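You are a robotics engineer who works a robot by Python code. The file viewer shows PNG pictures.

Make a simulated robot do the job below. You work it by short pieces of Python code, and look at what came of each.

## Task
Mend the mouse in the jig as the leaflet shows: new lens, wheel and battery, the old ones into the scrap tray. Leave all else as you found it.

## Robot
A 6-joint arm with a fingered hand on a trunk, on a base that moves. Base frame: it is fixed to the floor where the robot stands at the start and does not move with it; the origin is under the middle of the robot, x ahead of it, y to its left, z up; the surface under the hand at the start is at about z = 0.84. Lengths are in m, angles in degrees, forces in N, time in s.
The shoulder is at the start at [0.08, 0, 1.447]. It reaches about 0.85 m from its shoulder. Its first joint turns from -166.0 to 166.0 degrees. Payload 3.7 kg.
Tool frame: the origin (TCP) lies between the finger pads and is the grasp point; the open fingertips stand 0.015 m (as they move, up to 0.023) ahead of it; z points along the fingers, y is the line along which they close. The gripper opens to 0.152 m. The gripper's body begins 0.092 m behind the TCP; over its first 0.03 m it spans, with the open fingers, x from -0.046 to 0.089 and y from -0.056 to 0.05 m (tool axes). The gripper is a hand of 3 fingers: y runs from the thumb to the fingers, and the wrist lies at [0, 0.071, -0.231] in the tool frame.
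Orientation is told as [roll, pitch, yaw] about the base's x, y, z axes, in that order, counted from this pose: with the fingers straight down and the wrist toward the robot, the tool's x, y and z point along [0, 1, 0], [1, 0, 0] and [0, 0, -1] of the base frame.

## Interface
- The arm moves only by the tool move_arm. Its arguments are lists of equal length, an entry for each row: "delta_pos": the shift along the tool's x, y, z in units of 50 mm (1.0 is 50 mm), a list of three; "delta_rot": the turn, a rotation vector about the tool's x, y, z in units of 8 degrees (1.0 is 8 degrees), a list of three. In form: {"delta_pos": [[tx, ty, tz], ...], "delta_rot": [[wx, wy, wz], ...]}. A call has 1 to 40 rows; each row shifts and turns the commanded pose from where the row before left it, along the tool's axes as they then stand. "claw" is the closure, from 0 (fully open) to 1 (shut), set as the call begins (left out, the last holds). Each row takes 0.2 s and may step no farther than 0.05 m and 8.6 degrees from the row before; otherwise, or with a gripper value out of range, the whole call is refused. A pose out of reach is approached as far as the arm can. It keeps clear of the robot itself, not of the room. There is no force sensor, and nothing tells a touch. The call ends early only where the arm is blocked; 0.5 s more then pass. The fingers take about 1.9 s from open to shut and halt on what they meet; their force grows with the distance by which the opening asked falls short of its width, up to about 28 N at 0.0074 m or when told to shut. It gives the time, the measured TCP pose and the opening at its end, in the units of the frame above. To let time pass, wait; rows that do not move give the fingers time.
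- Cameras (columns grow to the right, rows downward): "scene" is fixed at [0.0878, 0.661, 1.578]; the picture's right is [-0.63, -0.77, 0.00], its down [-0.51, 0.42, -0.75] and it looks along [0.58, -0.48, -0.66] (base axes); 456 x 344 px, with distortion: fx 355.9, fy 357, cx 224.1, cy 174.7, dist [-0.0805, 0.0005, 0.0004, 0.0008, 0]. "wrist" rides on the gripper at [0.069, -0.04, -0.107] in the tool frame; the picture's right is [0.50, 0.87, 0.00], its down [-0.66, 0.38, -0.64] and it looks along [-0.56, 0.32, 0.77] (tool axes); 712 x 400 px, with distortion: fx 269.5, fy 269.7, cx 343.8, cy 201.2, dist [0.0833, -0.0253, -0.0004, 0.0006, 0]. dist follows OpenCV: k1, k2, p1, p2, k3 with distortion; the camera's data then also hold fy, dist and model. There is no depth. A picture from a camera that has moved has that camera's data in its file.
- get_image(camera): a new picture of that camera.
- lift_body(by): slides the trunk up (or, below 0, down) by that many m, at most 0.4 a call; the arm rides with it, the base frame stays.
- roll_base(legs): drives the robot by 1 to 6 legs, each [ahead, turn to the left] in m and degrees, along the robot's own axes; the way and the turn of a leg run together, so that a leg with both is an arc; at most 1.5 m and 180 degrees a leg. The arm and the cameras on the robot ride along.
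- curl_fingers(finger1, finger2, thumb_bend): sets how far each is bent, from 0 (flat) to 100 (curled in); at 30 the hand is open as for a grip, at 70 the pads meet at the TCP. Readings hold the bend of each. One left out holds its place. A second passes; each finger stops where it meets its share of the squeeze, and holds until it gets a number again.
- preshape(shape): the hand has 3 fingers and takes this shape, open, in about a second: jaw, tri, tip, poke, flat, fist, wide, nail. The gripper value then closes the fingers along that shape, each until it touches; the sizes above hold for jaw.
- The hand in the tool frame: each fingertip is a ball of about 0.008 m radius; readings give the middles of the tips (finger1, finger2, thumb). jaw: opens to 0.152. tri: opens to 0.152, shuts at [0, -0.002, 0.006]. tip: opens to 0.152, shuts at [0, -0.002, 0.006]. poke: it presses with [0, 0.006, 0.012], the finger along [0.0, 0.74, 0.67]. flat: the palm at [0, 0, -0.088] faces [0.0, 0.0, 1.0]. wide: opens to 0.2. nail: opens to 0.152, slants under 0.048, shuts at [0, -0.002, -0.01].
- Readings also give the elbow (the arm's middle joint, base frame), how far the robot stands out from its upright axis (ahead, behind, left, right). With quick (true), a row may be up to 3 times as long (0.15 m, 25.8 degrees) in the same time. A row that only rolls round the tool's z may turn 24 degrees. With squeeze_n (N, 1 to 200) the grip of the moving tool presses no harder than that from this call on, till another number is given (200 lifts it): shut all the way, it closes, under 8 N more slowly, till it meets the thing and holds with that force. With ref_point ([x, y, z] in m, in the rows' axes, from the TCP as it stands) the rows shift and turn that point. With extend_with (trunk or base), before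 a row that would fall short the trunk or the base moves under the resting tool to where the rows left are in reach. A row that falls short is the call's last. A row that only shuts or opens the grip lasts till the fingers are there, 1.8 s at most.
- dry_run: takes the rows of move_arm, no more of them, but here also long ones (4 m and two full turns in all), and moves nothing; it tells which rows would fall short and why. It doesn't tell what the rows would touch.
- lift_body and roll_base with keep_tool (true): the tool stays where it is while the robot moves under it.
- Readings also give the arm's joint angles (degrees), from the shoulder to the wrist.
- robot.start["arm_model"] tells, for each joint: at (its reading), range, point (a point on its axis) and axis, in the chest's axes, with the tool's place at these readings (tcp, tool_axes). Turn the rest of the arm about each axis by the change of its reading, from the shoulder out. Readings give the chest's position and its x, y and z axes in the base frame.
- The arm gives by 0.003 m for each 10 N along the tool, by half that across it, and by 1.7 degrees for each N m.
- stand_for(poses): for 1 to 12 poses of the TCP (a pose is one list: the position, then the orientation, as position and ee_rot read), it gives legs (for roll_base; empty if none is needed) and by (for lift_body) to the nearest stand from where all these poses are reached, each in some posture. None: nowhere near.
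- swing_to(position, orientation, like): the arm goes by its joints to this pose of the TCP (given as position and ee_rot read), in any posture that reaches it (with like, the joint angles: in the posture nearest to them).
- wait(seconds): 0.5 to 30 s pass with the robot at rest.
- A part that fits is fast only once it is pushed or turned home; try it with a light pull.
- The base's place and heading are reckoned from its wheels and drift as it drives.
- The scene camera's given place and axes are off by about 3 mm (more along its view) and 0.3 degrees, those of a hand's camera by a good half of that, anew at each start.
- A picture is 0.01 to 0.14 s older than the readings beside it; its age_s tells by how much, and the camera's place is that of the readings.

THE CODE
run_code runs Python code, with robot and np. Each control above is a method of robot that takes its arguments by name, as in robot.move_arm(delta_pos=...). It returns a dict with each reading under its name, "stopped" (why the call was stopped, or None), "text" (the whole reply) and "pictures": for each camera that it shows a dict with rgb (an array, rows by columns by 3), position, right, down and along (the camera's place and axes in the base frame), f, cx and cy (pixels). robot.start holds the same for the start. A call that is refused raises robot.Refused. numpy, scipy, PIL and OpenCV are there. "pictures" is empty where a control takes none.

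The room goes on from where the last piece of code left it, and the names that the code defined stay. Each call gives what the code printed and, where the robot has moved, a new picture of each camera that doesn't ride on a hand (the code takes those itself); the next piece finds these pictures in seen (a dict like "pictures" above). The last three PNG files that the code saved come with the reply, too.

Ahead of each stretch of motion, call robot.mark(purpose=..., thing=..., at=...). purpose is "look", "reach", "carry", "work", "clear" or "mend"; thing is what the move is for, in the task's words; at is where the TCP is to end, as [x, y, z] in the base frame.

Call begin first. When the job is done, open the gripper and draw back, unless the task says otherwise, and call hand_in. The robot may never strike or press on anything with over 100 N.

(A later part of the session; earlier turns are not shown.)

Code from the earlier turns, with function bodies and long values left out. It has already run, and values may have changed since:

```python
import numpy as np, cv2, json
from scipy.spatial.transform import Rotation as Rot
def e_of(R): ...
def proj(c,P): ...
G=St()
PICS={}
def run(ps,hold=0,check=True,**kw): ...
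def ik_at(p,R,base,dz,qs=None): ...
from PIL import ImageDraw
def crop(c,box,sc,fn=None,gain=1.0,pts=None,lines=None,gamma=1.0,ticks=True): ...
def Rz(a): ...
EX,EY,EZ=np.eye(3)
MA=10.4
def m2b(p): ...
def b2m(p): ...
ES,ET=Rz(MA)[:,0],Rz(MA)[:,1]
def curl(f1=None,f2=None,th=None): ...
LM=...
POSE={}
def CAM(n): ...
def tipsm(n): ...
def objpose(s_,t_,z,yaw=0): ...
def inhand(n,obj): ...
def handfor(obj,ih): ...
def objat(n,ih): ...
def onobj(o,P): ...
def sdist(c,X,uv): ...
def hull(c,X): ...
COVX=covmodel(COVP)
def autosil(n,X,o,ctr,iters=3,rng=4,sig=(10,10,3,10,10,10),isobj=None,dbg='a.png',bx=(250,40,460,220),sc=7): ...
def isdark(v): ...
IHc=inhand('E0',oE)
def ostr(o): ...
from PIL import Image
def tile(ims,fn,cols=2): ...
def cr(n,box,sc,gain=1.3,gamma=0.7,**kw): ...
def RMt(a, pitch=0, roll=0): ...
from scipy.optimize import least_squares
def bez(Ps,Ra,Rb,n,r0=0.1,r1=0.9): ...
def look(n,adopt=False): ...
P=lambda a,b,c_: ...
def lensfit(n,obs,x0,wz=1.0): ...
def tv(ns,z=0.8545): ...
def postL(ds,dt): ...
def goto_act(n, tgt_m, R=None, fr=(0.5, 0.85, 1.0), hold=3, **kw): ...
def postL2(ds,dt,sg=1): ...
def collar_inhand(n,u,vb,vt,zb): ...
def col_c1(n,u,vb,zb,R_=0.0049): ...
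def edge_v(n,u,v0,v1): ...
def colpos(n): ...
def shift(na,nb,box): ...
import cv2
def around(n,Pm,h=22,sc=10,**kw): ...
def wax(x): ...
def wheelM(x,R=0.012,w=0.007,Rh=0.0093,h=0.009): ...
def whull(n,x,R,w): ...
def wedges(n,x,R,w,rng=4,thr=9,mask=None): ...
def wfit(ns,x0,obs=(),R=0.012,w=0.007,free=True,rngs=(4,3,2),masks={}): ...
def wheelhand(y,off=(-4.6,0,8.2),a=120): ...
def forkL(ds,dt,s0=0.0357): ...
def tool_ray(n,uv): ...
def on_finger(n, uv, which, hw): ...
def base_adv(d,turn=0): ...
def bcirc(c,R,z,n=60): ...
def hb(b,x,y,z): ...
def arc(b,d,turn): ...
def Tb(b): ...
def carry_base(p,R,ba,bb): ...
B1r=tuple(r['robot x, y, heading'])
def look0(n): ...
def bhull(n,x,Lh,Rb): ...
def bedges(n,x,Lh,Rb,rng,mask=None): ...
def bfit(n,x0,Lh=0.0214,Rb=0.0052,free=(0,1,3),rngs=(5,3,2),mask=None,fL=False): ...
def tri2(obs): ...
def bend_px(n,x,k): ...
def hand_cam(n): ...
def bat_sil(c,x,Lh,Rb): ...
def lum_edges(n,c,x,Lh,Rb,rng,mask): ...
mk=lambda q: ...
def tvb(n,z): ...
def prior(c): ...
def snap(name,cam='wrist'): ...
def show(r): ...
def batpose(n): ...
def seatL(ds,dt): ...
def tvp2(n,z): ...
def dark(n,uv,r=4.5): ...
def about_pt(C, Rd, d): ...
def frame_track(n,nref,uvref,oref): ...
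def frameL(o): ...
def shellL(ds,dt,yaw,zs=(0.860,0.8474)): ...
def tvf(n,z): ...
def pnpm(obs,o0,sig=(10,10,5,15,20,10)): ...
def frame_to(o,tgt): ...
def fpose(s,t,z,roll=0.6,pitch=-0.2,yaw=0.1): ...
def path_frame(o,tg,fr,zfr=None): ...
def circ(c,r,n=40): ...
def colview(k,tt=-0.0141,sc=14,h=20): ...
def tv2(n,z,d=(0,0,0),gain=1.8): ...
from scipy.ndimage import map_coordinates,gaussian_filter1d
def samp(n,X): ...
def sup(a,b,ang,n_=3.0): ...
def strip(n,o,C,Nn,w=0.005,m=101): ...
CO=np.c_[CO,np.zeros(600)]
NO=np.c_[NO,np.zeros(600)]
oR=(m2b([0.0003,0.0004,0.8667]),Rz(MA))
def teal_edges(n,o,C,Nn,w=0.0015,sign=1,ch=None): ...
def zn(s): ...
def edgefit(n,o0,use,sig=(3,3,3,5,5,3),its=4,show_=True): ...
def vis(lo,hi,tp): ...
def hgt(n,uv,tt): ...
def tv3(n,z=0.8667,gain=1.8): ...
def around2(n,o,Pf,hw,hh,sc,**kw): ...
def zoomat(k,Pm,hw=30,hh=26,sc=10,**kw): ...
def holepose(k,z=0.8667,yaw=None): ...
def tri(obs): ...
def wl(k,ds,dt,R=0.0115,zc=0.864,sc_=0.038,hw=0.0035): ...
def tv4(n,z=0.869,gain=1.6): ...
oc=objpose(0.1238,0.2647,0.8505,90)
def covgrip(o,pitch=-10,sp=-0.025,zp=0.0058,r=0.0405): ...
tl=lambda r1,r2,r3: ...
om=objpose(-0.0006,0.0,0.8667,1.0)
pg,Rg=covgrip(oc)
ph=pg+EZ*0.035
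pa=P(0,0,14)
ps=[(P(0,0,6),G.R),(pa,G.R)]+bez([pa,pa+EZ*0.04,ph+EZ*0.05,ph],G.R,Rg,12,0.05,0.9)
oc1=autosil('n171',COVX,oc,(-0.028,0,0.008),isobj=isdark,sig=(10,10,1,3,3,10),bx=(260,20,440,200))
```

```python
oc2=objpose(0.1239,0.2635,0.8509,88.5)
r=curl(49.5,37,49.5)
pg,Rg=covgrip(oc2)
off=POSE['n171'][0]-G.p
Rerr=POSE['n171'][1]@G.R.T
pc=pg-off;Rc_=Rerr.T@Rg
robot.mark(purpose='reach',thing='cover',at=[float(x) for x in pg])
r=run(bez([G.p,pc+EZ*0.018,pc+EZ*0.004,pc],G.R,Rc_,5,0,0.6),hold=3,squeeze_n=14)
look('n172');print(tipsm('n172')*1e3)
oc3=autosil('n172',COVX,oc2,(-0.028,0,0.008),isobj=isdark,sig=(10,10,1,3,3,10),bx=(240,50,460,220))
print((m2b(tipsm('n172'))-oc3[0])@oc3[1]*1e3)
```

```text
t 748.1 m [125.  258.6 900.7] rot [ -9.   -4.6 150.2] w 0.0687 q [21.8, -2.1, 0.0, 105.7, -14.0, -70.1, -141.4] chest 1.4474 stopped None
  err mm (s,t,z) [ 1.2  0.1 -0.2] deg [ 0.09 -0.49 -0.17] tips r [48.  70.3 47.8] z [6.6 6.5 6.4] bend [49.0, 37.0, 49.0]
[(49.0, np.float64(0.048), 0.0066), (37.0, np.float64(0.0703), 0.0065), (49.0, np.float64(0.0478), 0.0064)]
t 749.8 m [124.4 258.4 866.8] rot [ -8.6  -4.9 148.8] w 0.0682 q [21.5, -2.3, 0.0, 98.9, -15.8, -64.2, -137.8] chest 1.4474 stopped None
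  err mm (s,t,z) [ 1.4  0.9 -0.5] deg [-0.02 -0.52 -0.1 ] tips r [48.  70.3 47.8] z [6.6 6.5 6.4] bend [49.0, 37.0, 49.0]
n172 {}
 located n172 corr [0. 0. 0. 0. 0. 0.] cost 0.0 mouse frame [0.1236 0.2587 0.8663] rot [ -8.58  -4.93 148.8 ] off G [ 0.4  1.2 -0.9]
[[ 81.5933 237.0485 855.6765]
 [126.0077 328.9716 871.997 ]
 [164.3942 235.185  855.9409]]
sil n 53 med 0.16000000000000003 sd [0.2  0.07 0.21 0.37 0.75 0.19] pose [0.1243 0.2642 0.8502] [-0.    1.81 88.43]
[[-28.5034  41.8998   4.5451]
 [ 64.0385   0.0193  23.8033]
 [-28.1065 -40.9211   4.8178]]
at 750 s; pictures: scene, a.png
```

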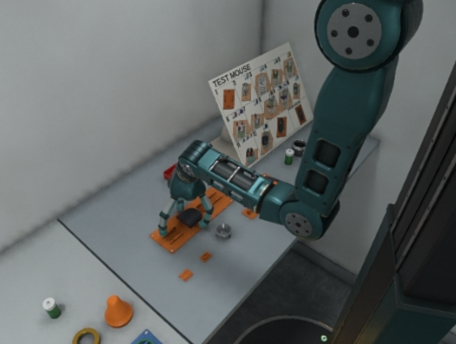

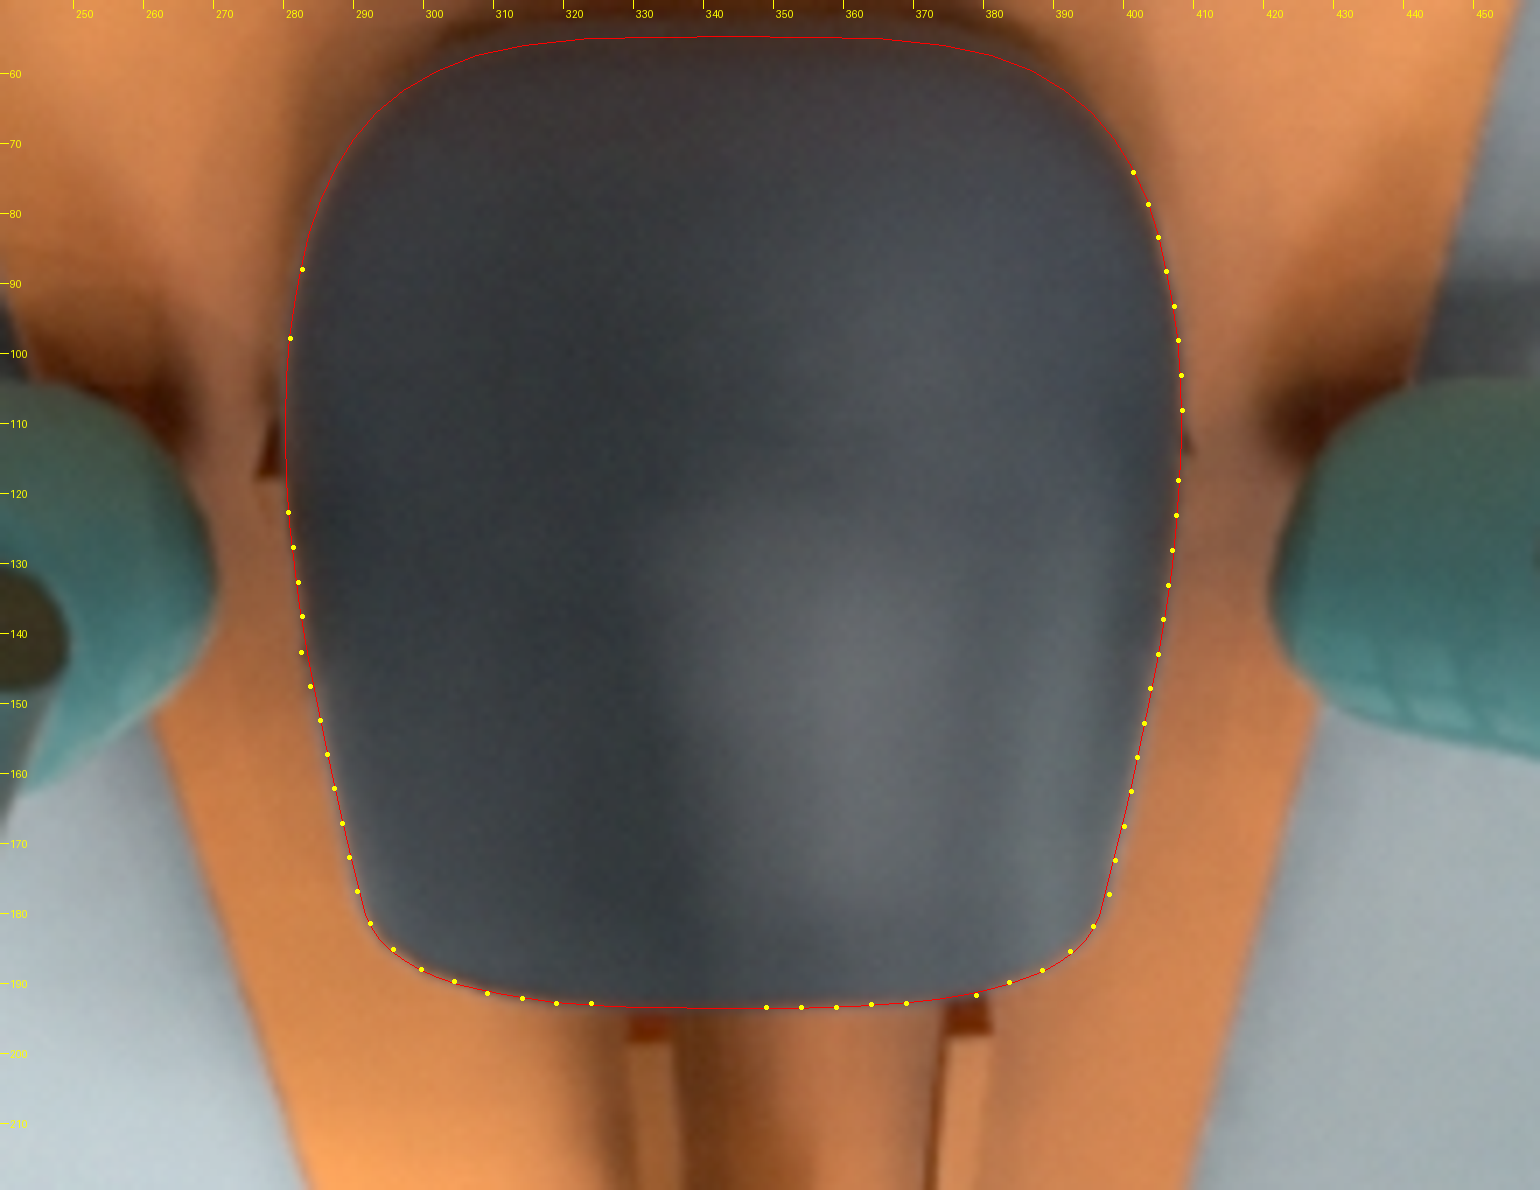

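```python
r=curl(55.3,37,53.5)
look('n173')
oc4=autosil('n173',COVX,oc3,(-0.028,0,0.008),isobj=isdark,sig=(10,10,1,3,3,10),bx=(240,50,460,220),dbg=None)
print((m2b(tipsm('n173'))-oc4[0])@oc4[1]*1e3)
robot.mark(purpose='carry',thing='cover',at=[float(x) for x in P(0,0,14)])
r=run([(P(0,0,2),G.R),(P(0,0,7),G.R),(P(0,0,14),G.R)],hold=2)
look('n174')
oc5=autosil('n174',COVX,objat('n174',inhand('n173',oc4)),(-0.028,0,0.008),isobj=isdark,sig=(10,10,3,5,5,10),bx=(240,40,460,220))
print((m2b(tipsm('n174'))-oc5[0])@oc5[1]*1e3)
```

```text
t 751.1 m [124.4 258.4 866.9] rot [ -8.6  -4.9 148.8] w 0.0524 q [21.5, -2.3, 0.0, 99.0, -15.8, -64.2, -137.8] chest 1.4474 stopped None
  err mm (s,t,z) [ 1.4  0.9 -0.4] deg [-0.02 -0.52 -0.1 ] tips r [36.9 70.3 41.8] z [6.4 6.5 6.4] bend [55.0, 37.0, 53.0]
[(55.0, np.float64(0.0369), 0.0064), (37.0, np.float64(0.0703), 0.0065), (53.0, np.float64(0.0418), 0.0064)]
n173 {}
 located n173 corr [0. 0. 0. 0. 0. 0.] cost 0.0 mouse frame [0.1235 0.2587 0.8664] rot [ -8.58  -4.93 148.79] off G [ 0.4  1.2 -0.8]
sil n 37 med 0.13999999999999999 sd [0.26 0.13 0.41 0.38 0.96 0.28] pose [0.1262 0.2649 0.8504] [ 0.29  3.63 86.76]
[[-25.357   33.3961   4.7252]
 [ 62.4251   4.0075  25.6963]
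 [-24.823  -34.583    4.8324]]
t 752.2 m [124.1 257.9 880.4] rot [ -8.6  -4.9 148.8] w 0.0521 q [21.6, -2.4, 0.0, 102.0, -15.4, -67.1, -138.8] chest 1.4474 stopped None
  err mm (s,t,z) [ 1.1  0.3 -0.9] deg [-0.02 -0.52 -0.1 ] tips r [36.6 70.3 41.8] z [6.4 6.5 6.4] bend [55.0, 37.0, 53.0]
n174 {}
 located n174 corr [0. 0. 0. 0. 0. 0.] cost 0.0 mouse frame [0.1236 0.258  0.8801] rot [ -8.61  -4.97 148.83] off G [ 0.5  0.6 -1.1]
sil n 55 med 0.18400000000000002 sd [0.13 0.06 0.22 0.35 0.63 0.17] pose [0.126  0.2651 0.8643] [ 0.13  0.68 86.71]
[[-25.4526  33.0773   5.9524]
 [ 62.8701   3.7517  22.2928]
 [-25.2781 -34.8878   5.7508]]
at 752 s; pictures: scene, a.png
```

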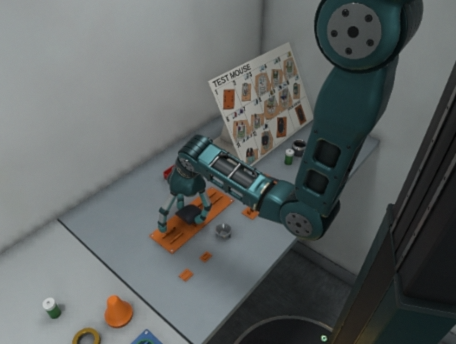

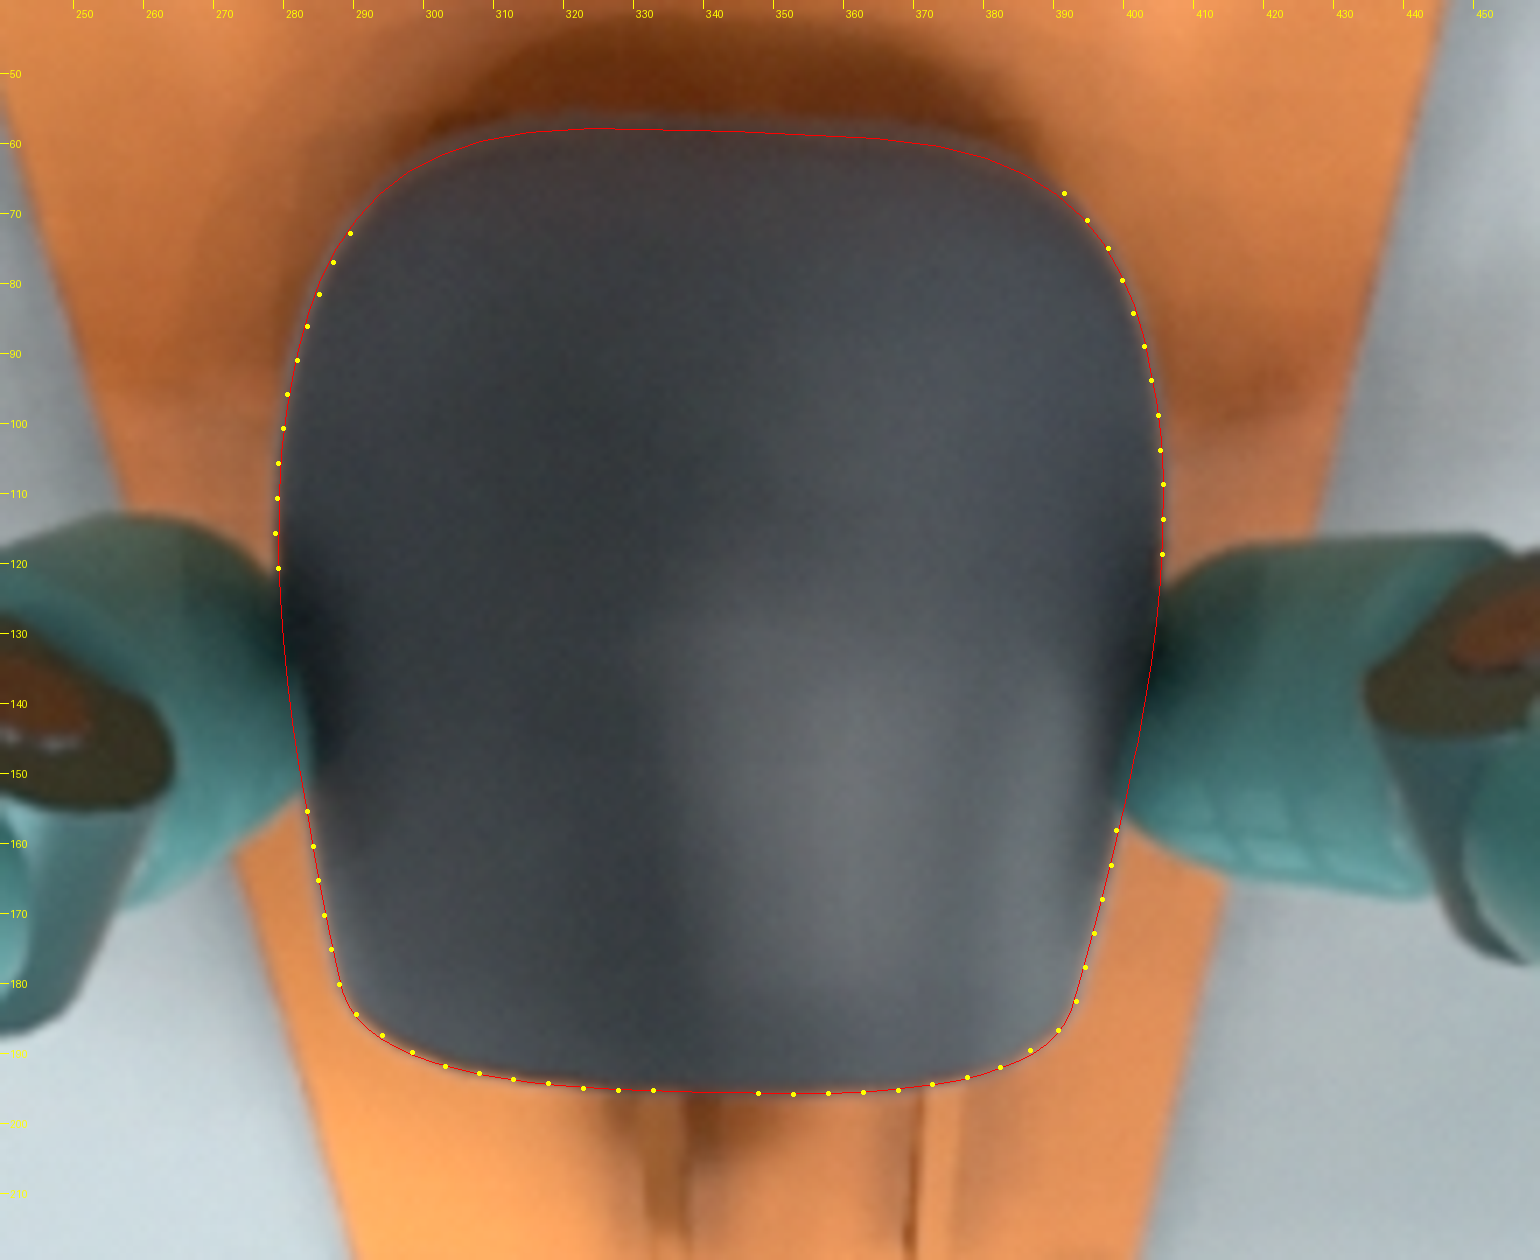

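```python
def covedges(n,o,rng=4,step=3.):
    c=CAM(n);img=c['rgb'].astype(np.float32)
    H=proj(c,hull(c,onobj(o,COVX)));seg=np.linalg.norm(np.diff(H,axis=0),axis=1);Lc=np.r_[0,np.cumsum(seg)];ss=np.arange(0,Lc[-1],step)
    Pp=np.c_[np.interp(ss,Lc,H[:,0]),np.interp(ss,Lc,H[:,1])];T=np.roll(Pp,-1,0)-np.roll(Pp,1,0);N=np.c_[T[:,1],-T[:,0]];N/=np.linalg.norm(N,axis=1)[:,None]
    if ((Pp-Pp.mean(0))*N).sum()<0:N=-N
    k=np.arange(-rng-2,rng+2.01,0.25);S=Pp[:,None]+k[None,:,None]*N[:,None];V=cv2.remap(img,S[...,0].astype(np.float32),S[...,1].astype(np.float32),cv2.INTER_CUBIC);uv=[];kind=[]
    for i in range(len(Pp)):
        v=V[i];ins=v[:6].mean(0);out=v[-6:].mean(0)
        if np.ptp(ins)>0.3*ins.mean()+3 or ins.mean()>90: continue
        if out[0]>out[2]*1.8: g=-(v[:,2]-0.55*v[:,0]);kd=0
        elif out[1]>out[0]*1.3: g=v[:,1]-v[:,0];kd=1
        elif out.mean()>ins.mean()+30: g=v.mean(1);kd=2
        else: continue
        dg=gaussian_filter1d(g,2.5,order=1,mode='nearest');j=dg.argmax()
        if j<5 or j>len(k)-6 or dg[j]<0.5: continue
        w_=np.clip(dg-0.5*dg[j],0,None)*(abs(np.arange(len(k))-j)<9);uv.append(Pp[i]+N[i]*(w_*k).sum()/w_.sum());kind.append(kd)
    return np.array(uv),np.array(kind)
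def covfit(n,o,sig=(10,10,5,5,5,10),keep=lambda uv,kd:kd!=1,dbg=None,bx=(250,40,440,215),sc=6,extra=None,its=3):
    c=CAM(n);o0=o;ctr=np.array((-0.025,0,0.006))
    def un(x): R=o0[1]@Rot.from_rotvec(np.radians(x[3:])).as_matrix();return o0[0]+o0[1]@(ctr+x[:3]*1e-3)-R@ctr,R
    for it in range(its):
        uv,kd=covedges(n,o,rng=4 if it==0 else 3);uv=uv[keep(uv,kd)]
        if extra is not None: uv=np.vstack([uv,extra])
        f=lambda x:np.r_[sdist(c,onobj(un(x),COVX),uv)/0.4,x/np.array(sig)]
        s_=least_squares(f,np.zeros(6)+1e-2,diff_step=1e-3,loss='soft_l1');o=un(s_.x)
    print(n,'cov',len(uv),'med',(np.median(np.abs(s_.fun[:-6]))*.4).round(2),'pose',(b2m(o[0])*1e3).round(2),ostr(o)[1],'sd',np.sqrt(np.diag(np.linalg.inv(s_.jac.T@s_.jac))).round(2))
    if dbg is not None:
        im=crop(c,bx,sc,None,gain=1.6,gamma=.8,lines=[(hull(c,onobj(o,COVX)),'red')]);d=ImageDraw.Draw(im)
        for u in uv: x,y=(u[0]-bx[0]+.5)*sc,(u[1]-bx[1]+.5)*sc;d.ellipse([x-2,y-2,x+2,y+2],fill='yellow')
        dbg.append(np.array(im.convert('RGB')))
    return o
D_=[]
f171=covfit('n171',oc1);f172=covfit('n172',oc3,dbg=D_);f173=covfit('n173',oc4);f174=covfit('n174',oc5,dbg=D_)
tile(D_,'a.png')
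Image.fromarray(cr('D3',(270,15,430,205),7,gain=1.8,lines=[(hull(CAM('D3'),onobj(oR,COVX)),'red')]+frameL(oR))).save('b.png')
```

```text
n171 cov 138 med 0.33 pose [123.87 262.35 851.91] [ 0.65  2.27 88.68] sd [0.07 0.05 0.15 0.37 0.3  0.19]
n172 cov 138 med 0.3 pose [124.14 263.67 851.18] [ 0.46  0.32 88.82] sd [0.07 0.04 0.11 0.27 0.21 0.17]
n173 cov 115 med 0.35 pose [126.34 264.68 851.32] [ 0.46  0.63 86.56] sd [0.08 0.05 0.12 0.28 0.23 0.18]
n174 cov 130 med 0.25 pose [125.98 264.11 865.28] [ 0.29  0.35 86.85] sd [0.07 0.04 0.11 0.26 0.2  0.16]
at 752 s; pictures: b.png
```

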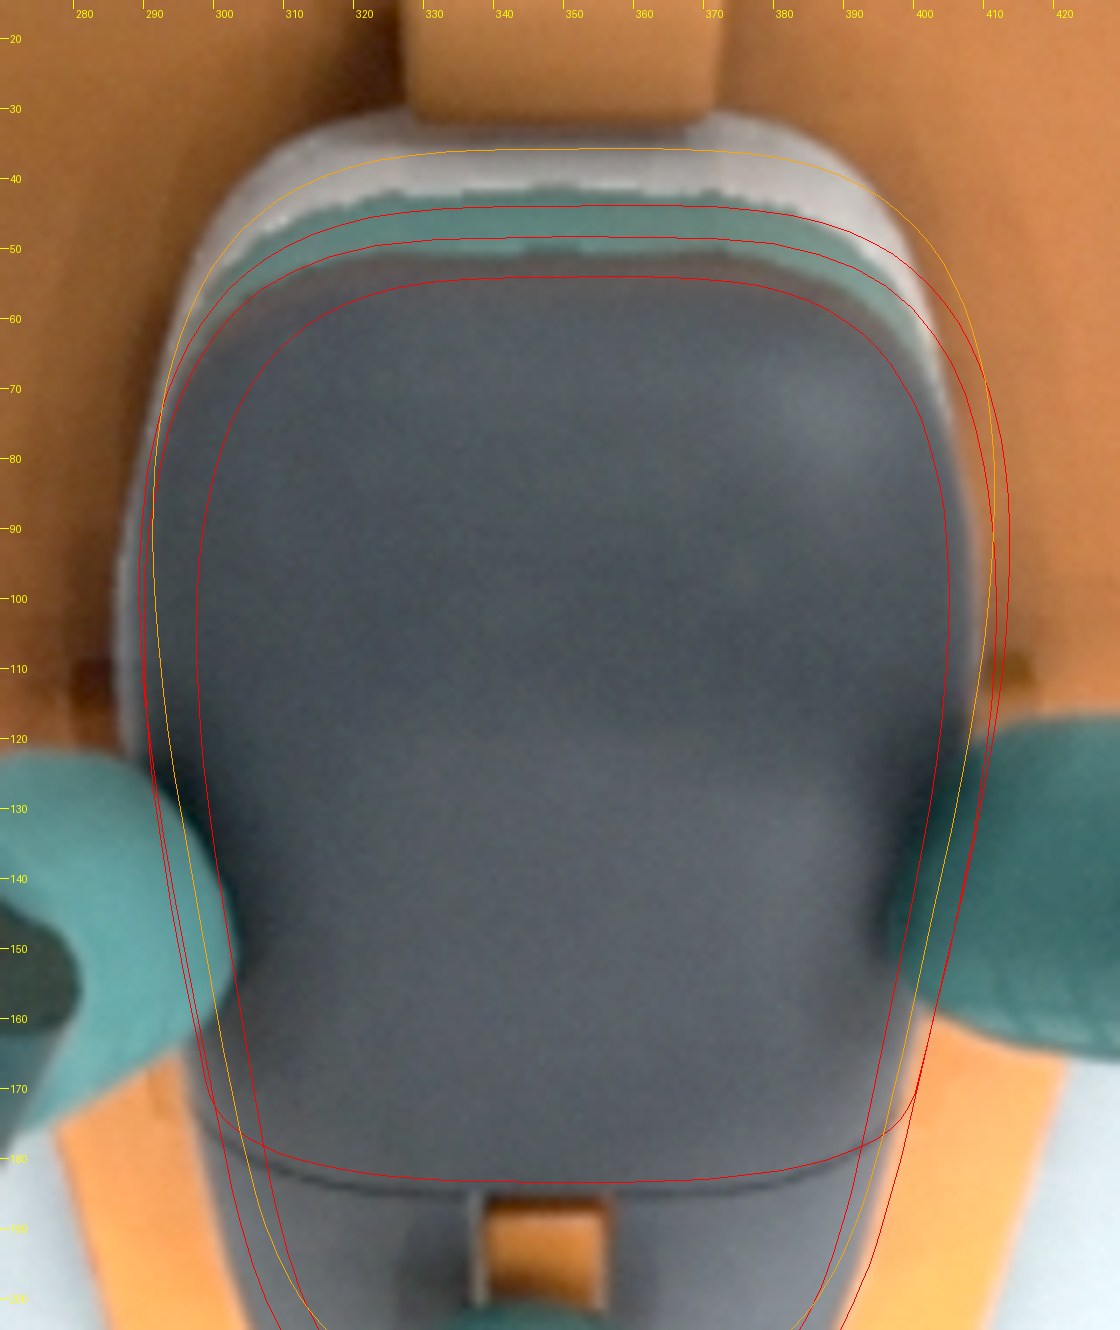

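```python
flat=(f172[0],Rz(MA+88.8))
cal=f172[1].T@flat[1]       # takes out the fit's bias
IHv=inhand('n174',(f174[0],f174[1]@cal))
tg=objpose(-0.0045,0.0,0.879,1.0)
pt,Rt=handfor(tg,IHv)
pc=pt-np.array([0.3,0.8,-1.0])@Rz(MA).T*1e-3
robot.mark(purpose='carry',thing='cover',at=[float(x) for x in pt])
ps=bez([G.p,G.p+EZ*0.07,pc+EZ*0.07+ET*0.02-ES*0.012,pc+EZ*0.03-ES*0.004,pc],G.R,Rt,17,0.08,0.8)
for p,R in ps:
    o=(p+R@IHv[0],R@IHv[1]);print((b2m(o[0])*1e3).round(0),ostr(o)[1].round(0),end='; ')
r=run(ps,hold=3)
look('n175')
D_=[];f175=covfit('n175',objat('n175',IHv),dbg=D_,bx=(250,10,440,235),keep=lambda uv,kd:(kd!=1)|(uv[:,1]<100))
tile(D_+[cr('n175',(250,10,440,235),6,gain=2)],'a.png')
print(ostr(objat('n175',IHv)))
```

```text
[122. 259. 882.] [ 0.  0. 87.]; [115. 247. 895.] [ 0.  0. 82.]; [105. 228. 905.] [ 0.  0. 75.]; [ 93. 206. 914.] [ 0.  0. 68.]; [ 79. 181. 920.] [ 0.  0. 61.]; [ 65. 154. 925.] [ 0.  0. 54.]; [ 51. 128. 927.] [ 0.  0. 47.]; [ 38. 103. 927.] [ 0.  0. 40.]; [ 26.  79. 926.] [ 0.  0. 33.]; [ 16.  59. 924.] [ 0.  0. 26.]; [  8.  41. 920.] [ 0.  0. 19.]; [  1.  26. 914.] [ 0.  0. 12.]; [ -3.  15. 908.] [0. 0. 5.]; [ -5.   7. 902.] [0. 0. 1.]; [ -6.   2. 895.] [0. 0. 1.]; [ -6.  -0. 887.] [0. 0. 1.]; [ -5.  -1. 880.] [0. 0. 1.]; t 756.3 m [-12.3   2.1 894. ] rot [-8.7 -5.4 62.8] w 0.0521 q [66.5, -5.8, 0.0, 108.5, -31.9, -86.8, -102.3] chest 1.4474 stopped None
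  err mm (s,t,z) [-1.2  1.  -0.8] deg [ 0.17 -0.25 -0.17] tips r [36.6 70.3 41.8] z [6.4 6.5 6.4] bend [55.0, 37.0, 53.0]
n175 {}
 located n175 corr [0. 0. 0. 0. 0. 0.] cost 0.0 mouse frame [-0.012   0.0016  0.8936] rot [-8.78 -5.43 62.84] off G [-1.1  0.3 -1.3]
n175 cov 95 med 0.41 pose [ -5.99  -0.3  879.62] [-1.11 -2.32  1.08] sd [0.08 0.09 0.14 0.7  0.32 0.15]
(array([-0.0057, -0.0003,  0.8788]), array([ 0.15, -0.34,  0.83]))
at 756 s; pictures: scene
```

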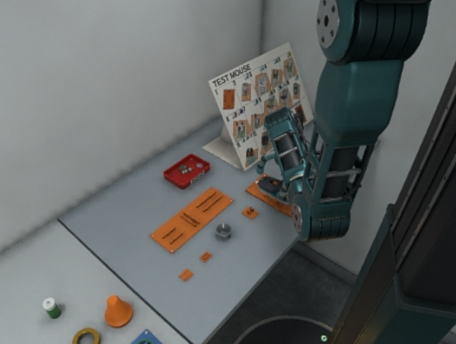

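```python
A=cr('n175',(250,0,440,235),6,gain=2)
Image.fromarray(A).save('a.png')
Image.fromarray(D_[0]).save('b.png')
Image.fromarray(PICS['n175']['rgb']).save('c.png')
```

```text
at 756 s; pictures: a.png, b.png, c.png
```

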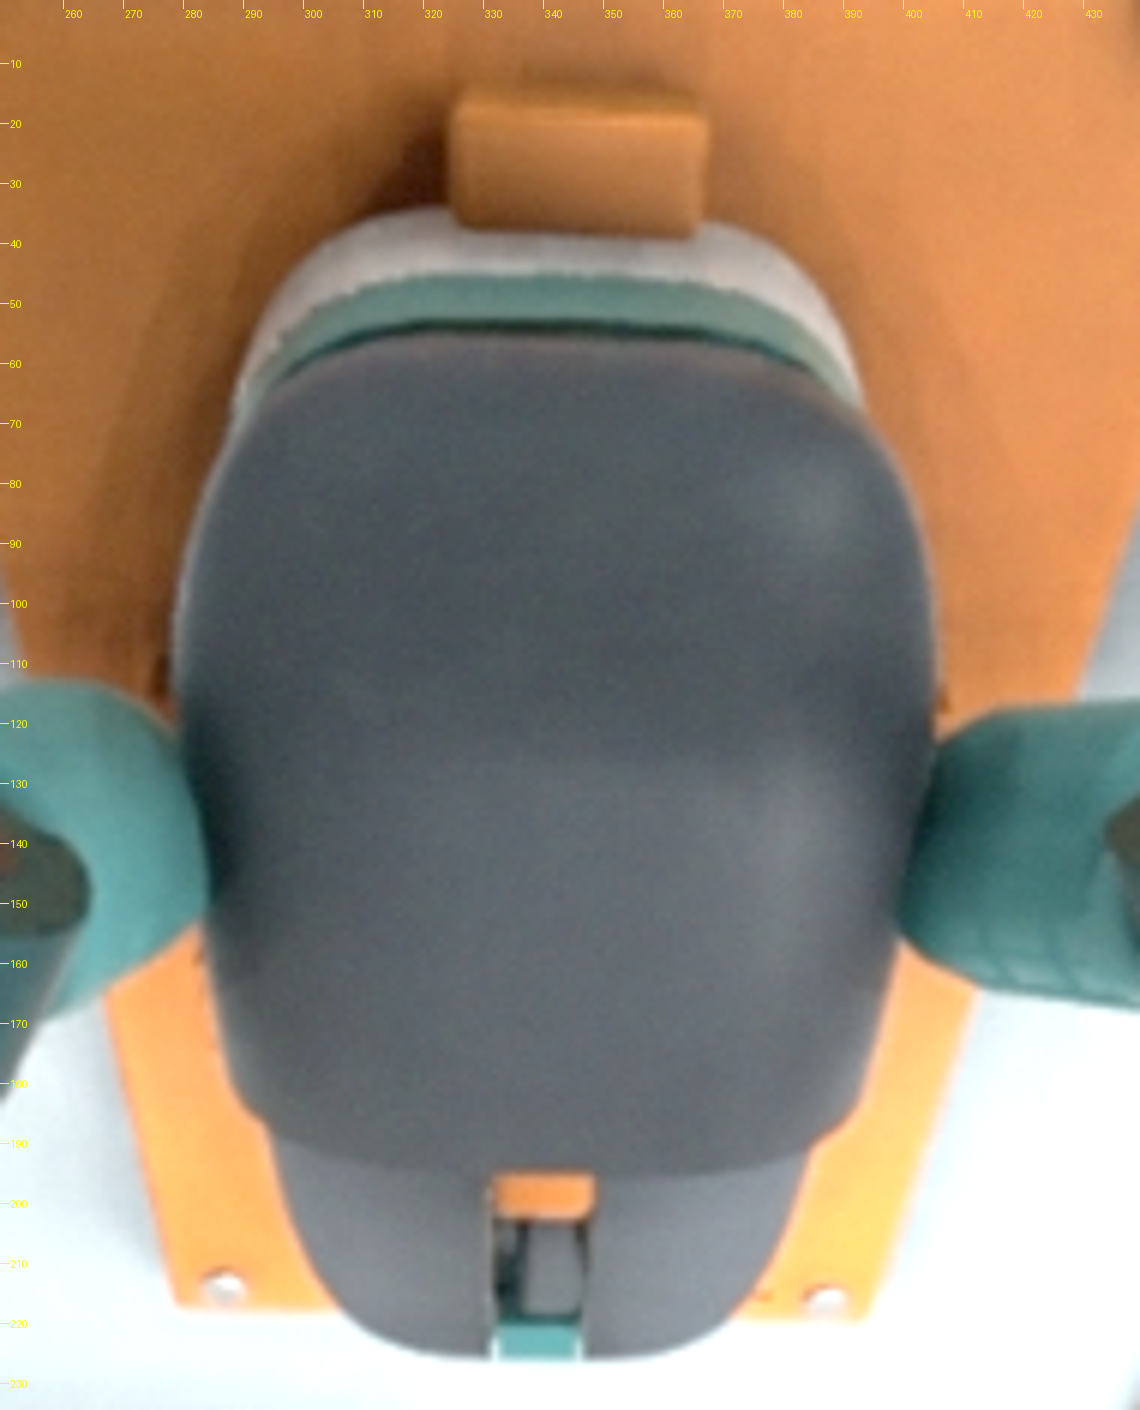

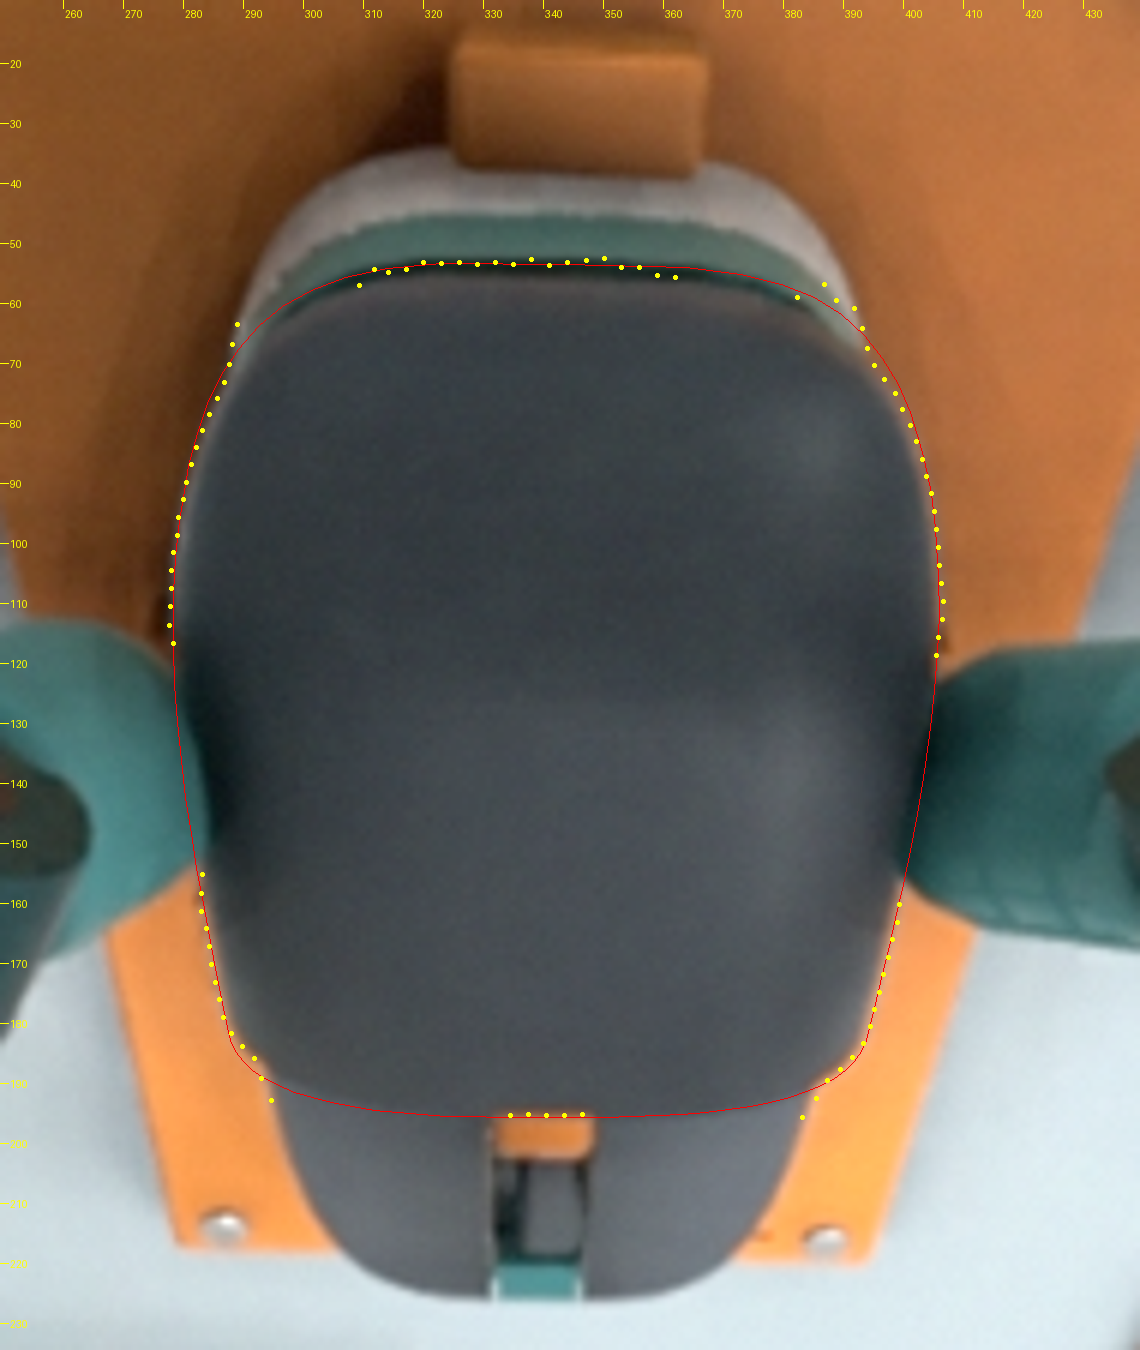

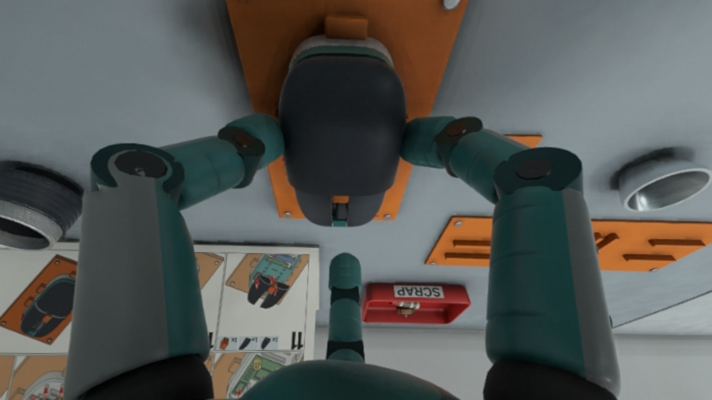

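```python
def line_edge(n,X0,Nn,fn,w=0.0015):
    ds=np.linspace(-w,w,61);S=samp(n,X0[:,None,:]+ds[None,:,None]*Nn[:,None,:]);g=fn(S)
    dg=gaussian_filter1d(g,4,axis=1,order=1,mode='nearest');wg=np.clip(dg-0.5*dg.max(1,keepdims=True),0,None)
    return (wg*ds).sum(1)/(wg.sum(1)+1e-9),dg.max(1)
def mousefit(n,d0=(-0.5,0,1.0),dpi=True,verbose=True):
    d=np.array(d0,float);I=np.arange(256,345,2)
    for it in range(4):
        o=(m2b([d[0]*1e-3,d[1]*1e-3,0.8667]),Rz(MA+d[2]));A=[];b=[]
        def add(C,N_,fn,wt,w=0.0015):
            e,st=line_edge(n,onobj(o,C),N_@o[1].T,fn,w)
            for c_,n_,e_,s_ in zip(C,N_,e,st):
                if s_>0.15: A.append(wt*np.array([n_[0],n_[1],np.radians(1)*1e3*(c_[0]*n_[1]-c_[1]*n_[0])]));b.append(wt*e_*1e3)
            return e*1e3
        e1=add(CO[I]-[0,0,0.0067],NO[I],lambda S:S[...,0],0.5)
        tealf=lambda S:S[...,1]-S[...,0]
        e2=add(np.array([[s,sg*0.005,0.003] for sg in(1,-1) for s in(.053,.055)]),np.array([[0,-sg,0.] for sg in(1,-1) for s in(0,1)]),tealf,1)
        if dpi:e3=add(np.array([[s,sg*0.0042,0.0157] for sg in(1,-1) for s in(.012,.014)]),np.array([[0,-sg,0.] for sg in(1,-1) for s in(0,1)]),lambda S:S[...,0]-S[...,2],1)
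        x=np.linalg.lstsq(np.array(A),np.array(b),rcond=None)[0];d+=x
    if verbose:print(n,'mouse',d.round(2),'seam res',e1[::6].round(2),'nose',e2.round(2),'dpi',e3.round(2) if dpi else '')
    return d
m175=mousefit('n175');mD3=mousefit('D3',(1,-1,0))
D_=[];fD3=covfit('D3',objpose(0.001,-0.001,0.8667,0),sig=(10,10,0.3,0.3,0.3,5),dbg=D_,bx=(270,15,430,205),keep=lambda uv,kd:((kd!=1)&(uv[:,1]>75)&((uv[:,1]<172)|(abs(uv[:,0]-346)<8)))|((kd==1)&(uv[:,1]<70)))
o=objat('n175',IHv);print((b2m(o[0])*1e3).round(2),ostr(o)[1])
Image.fromarray(D_[0]).save('b.png')
```

```text
n175 mouse [-0.94 -0.45  0.85] seam res [-0.5  -0.11  0.03  0.1  -0.    0.1  -0.07  0.22] nose [ 0.22  0.09 -0.02 -0.02] dpi [-0.54 -0.43 -0.18 -0.1 ]
D3 mouse [ 1.8  -0.77 -0.41] seam res [-0.48 -0.11  0.1   0.07  0.04 -0.1   0.18  0.06] nose [ 0.53  0.01 -0.54 -0.42] dpi [-0.51 -0.6  -0.24  0.95]
D3 cov 70 med 0.24 pose [ -0.19  -0.91 868.66] [0.05 0.75 0.04] sd [0.07 0.04 0.14 0.27 0.29 0.18]
[ -5.72  -0.33 878.78] [ 0.15 -0.34  0.83]
at 756 s; pictures: b.png
```

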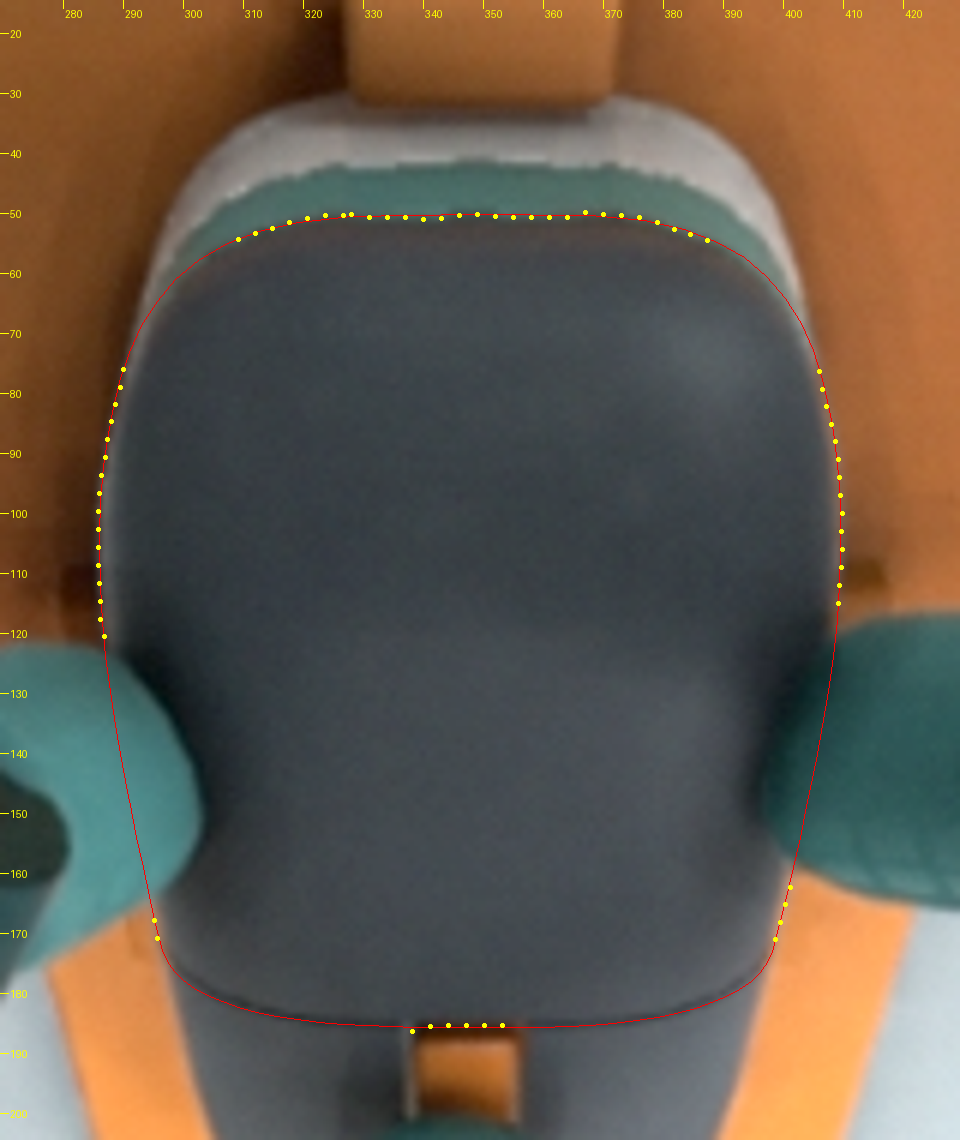

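```python
def covrel(n,dpi=True):
    m=mousefit(n,m175,dpi=dpi,verbose=False);o=objat(n,IHv);c=b2m(o[0])*1e3+[1.7,0,-1.3];e=ostr(o)[1]
    print(n,'mouse',m.round(2),'cover rel',(c-[m[0],m[1],866.7]).round(2),'rot',(e-[0,0,m[2]]).round(2))
    print('   in-hand shift: front',np.round(shift('n175',n,(284,172,294,186)),2),np.round(shift('n175',n,(389,172,399,186)),2),'sides',np.round(shift('n175',n,(276,84,288,106)),2),np.round(shift('n175',n,(396,84,410,106)),2))
    return m,c,e
robot.mark(purpose='carry',thing='cover',at=[float(x) for x in P(3.4,0,-3)])
r=run([(P(1.2,0,-1.5),G.R),(P(2.4,0,-2.7),G.R),(P(3.4,0,-3),G.R)],hold=3)
look('n176');covrel('n176')
Image.fromarray(cr('n176',(250,0,440,235),6,gain=2)).save('a.png')
```

```text
t 757.6 m [ -7.4   1.4 889.7] rot [-8.8 -5.4 62.9] w 0.0521 q [66.0, -5.3, 0.0, 107.2, -32.0, -86.3, -101.4] chest 1.4474 stopped None
  err mm (s,t,z) [ 0.2  0.3 -2.1] deg [ 0.13 -0.34 -0.07] tips r [36.6 70.3 41.8] z [6.4 6.5 6.4] bend [55.0, 37.0, 53.0]
n176 {'r1': array([-0.7, -0.7])}
 located n176 corr [ 0.   0.3  0.4  0.6 -0.3  0.2] cost 1.2 mouse frame [-0.0075  0.0011  0.8908] rot [-8.84 -5.4  62.91] off G [ 0.1  0.  -1.1]
n176 mouse [ 0.14 -0.59  0.92] cover rel [ 0.39 -0.19  7.96] rot [ 0.1  -0.38 -0.03]
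   in-hand shift: front [0.12 0.12 1.  ] [ 0.12 -0.38  1.  ] sides [ 0.12 -0.25  0.97] [0.12 0.38 0.99]
at 758 s; pictures: scene, a.png
```

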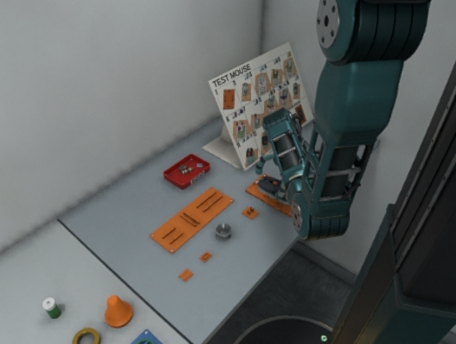

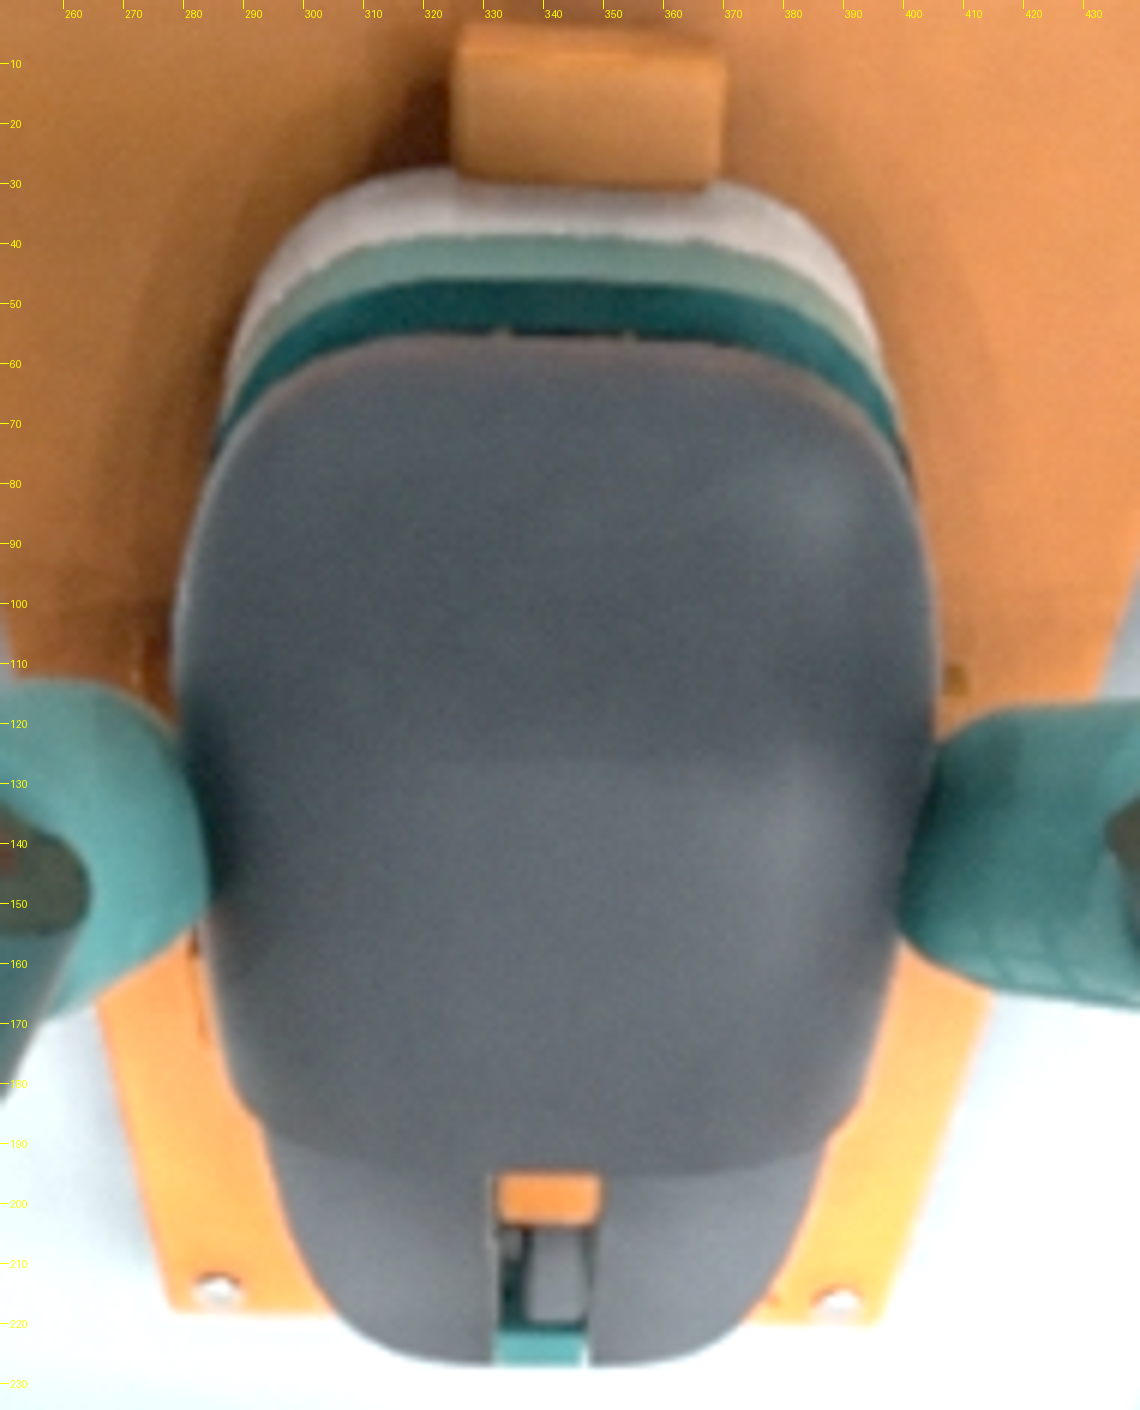

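```python
robot.mark(purpose='carry',thing='cover',at=[float(x) for x in P(-0.2,0.15,-5)])
r=run([(P(-0.1,0.1,-1.5),G.R),(P(-0.2,0.15,-3),G.R),(P(-0.2,0.15,-4.2),G.R),(P(-0.2,0.15,-5),G.R)],hold=3)
look('n177');covrel('n177')
Image.fromarray(cr('n177',(250,0,440,235),6,gain=2)).save('a.png')
```

```text
t 759.1 m [ -8.    1.6 885.5] rot [-8.8 -5.5 62.8] w 0.0521 q [65.8, -5.3, 0.0, 106.1, -32.1, -85.5, -100.7] chest 1.4474 stopped None
  err mm (s,t,z) [-0.2  0.3 -1.3] deg [ 0.22 -0.39 -0.17] tips r [36.6 70.3 41.8] z [6.4 6.5 6.4] bend [55.0, 37.0, 53.0]
n177 {'r1': array([-0.1, -0.6])}
 located n177 corr [ 0.2  0.1  0.3  0.4 -0.3 -0.1] cost 0.5 mouse frame [-0.0071  0.0016  0.8854] rot [-8.85 -5.5  62.9 ] off G [ 0.6  0.5 -1.5]
n177 mouse [ 0.25 -0.41  0.97] cover rel [0.65 0.17 2.55] rot [ 0.18 -0.43 -0.09]
   in-hand shift: front [-0.12  0.    0.99] [-0.12 -0.38  1.  ] sides [0.   0.38 0.94] [ 0.   -0.38  0.99]
at 759 s; pictures: scene, a.png
```

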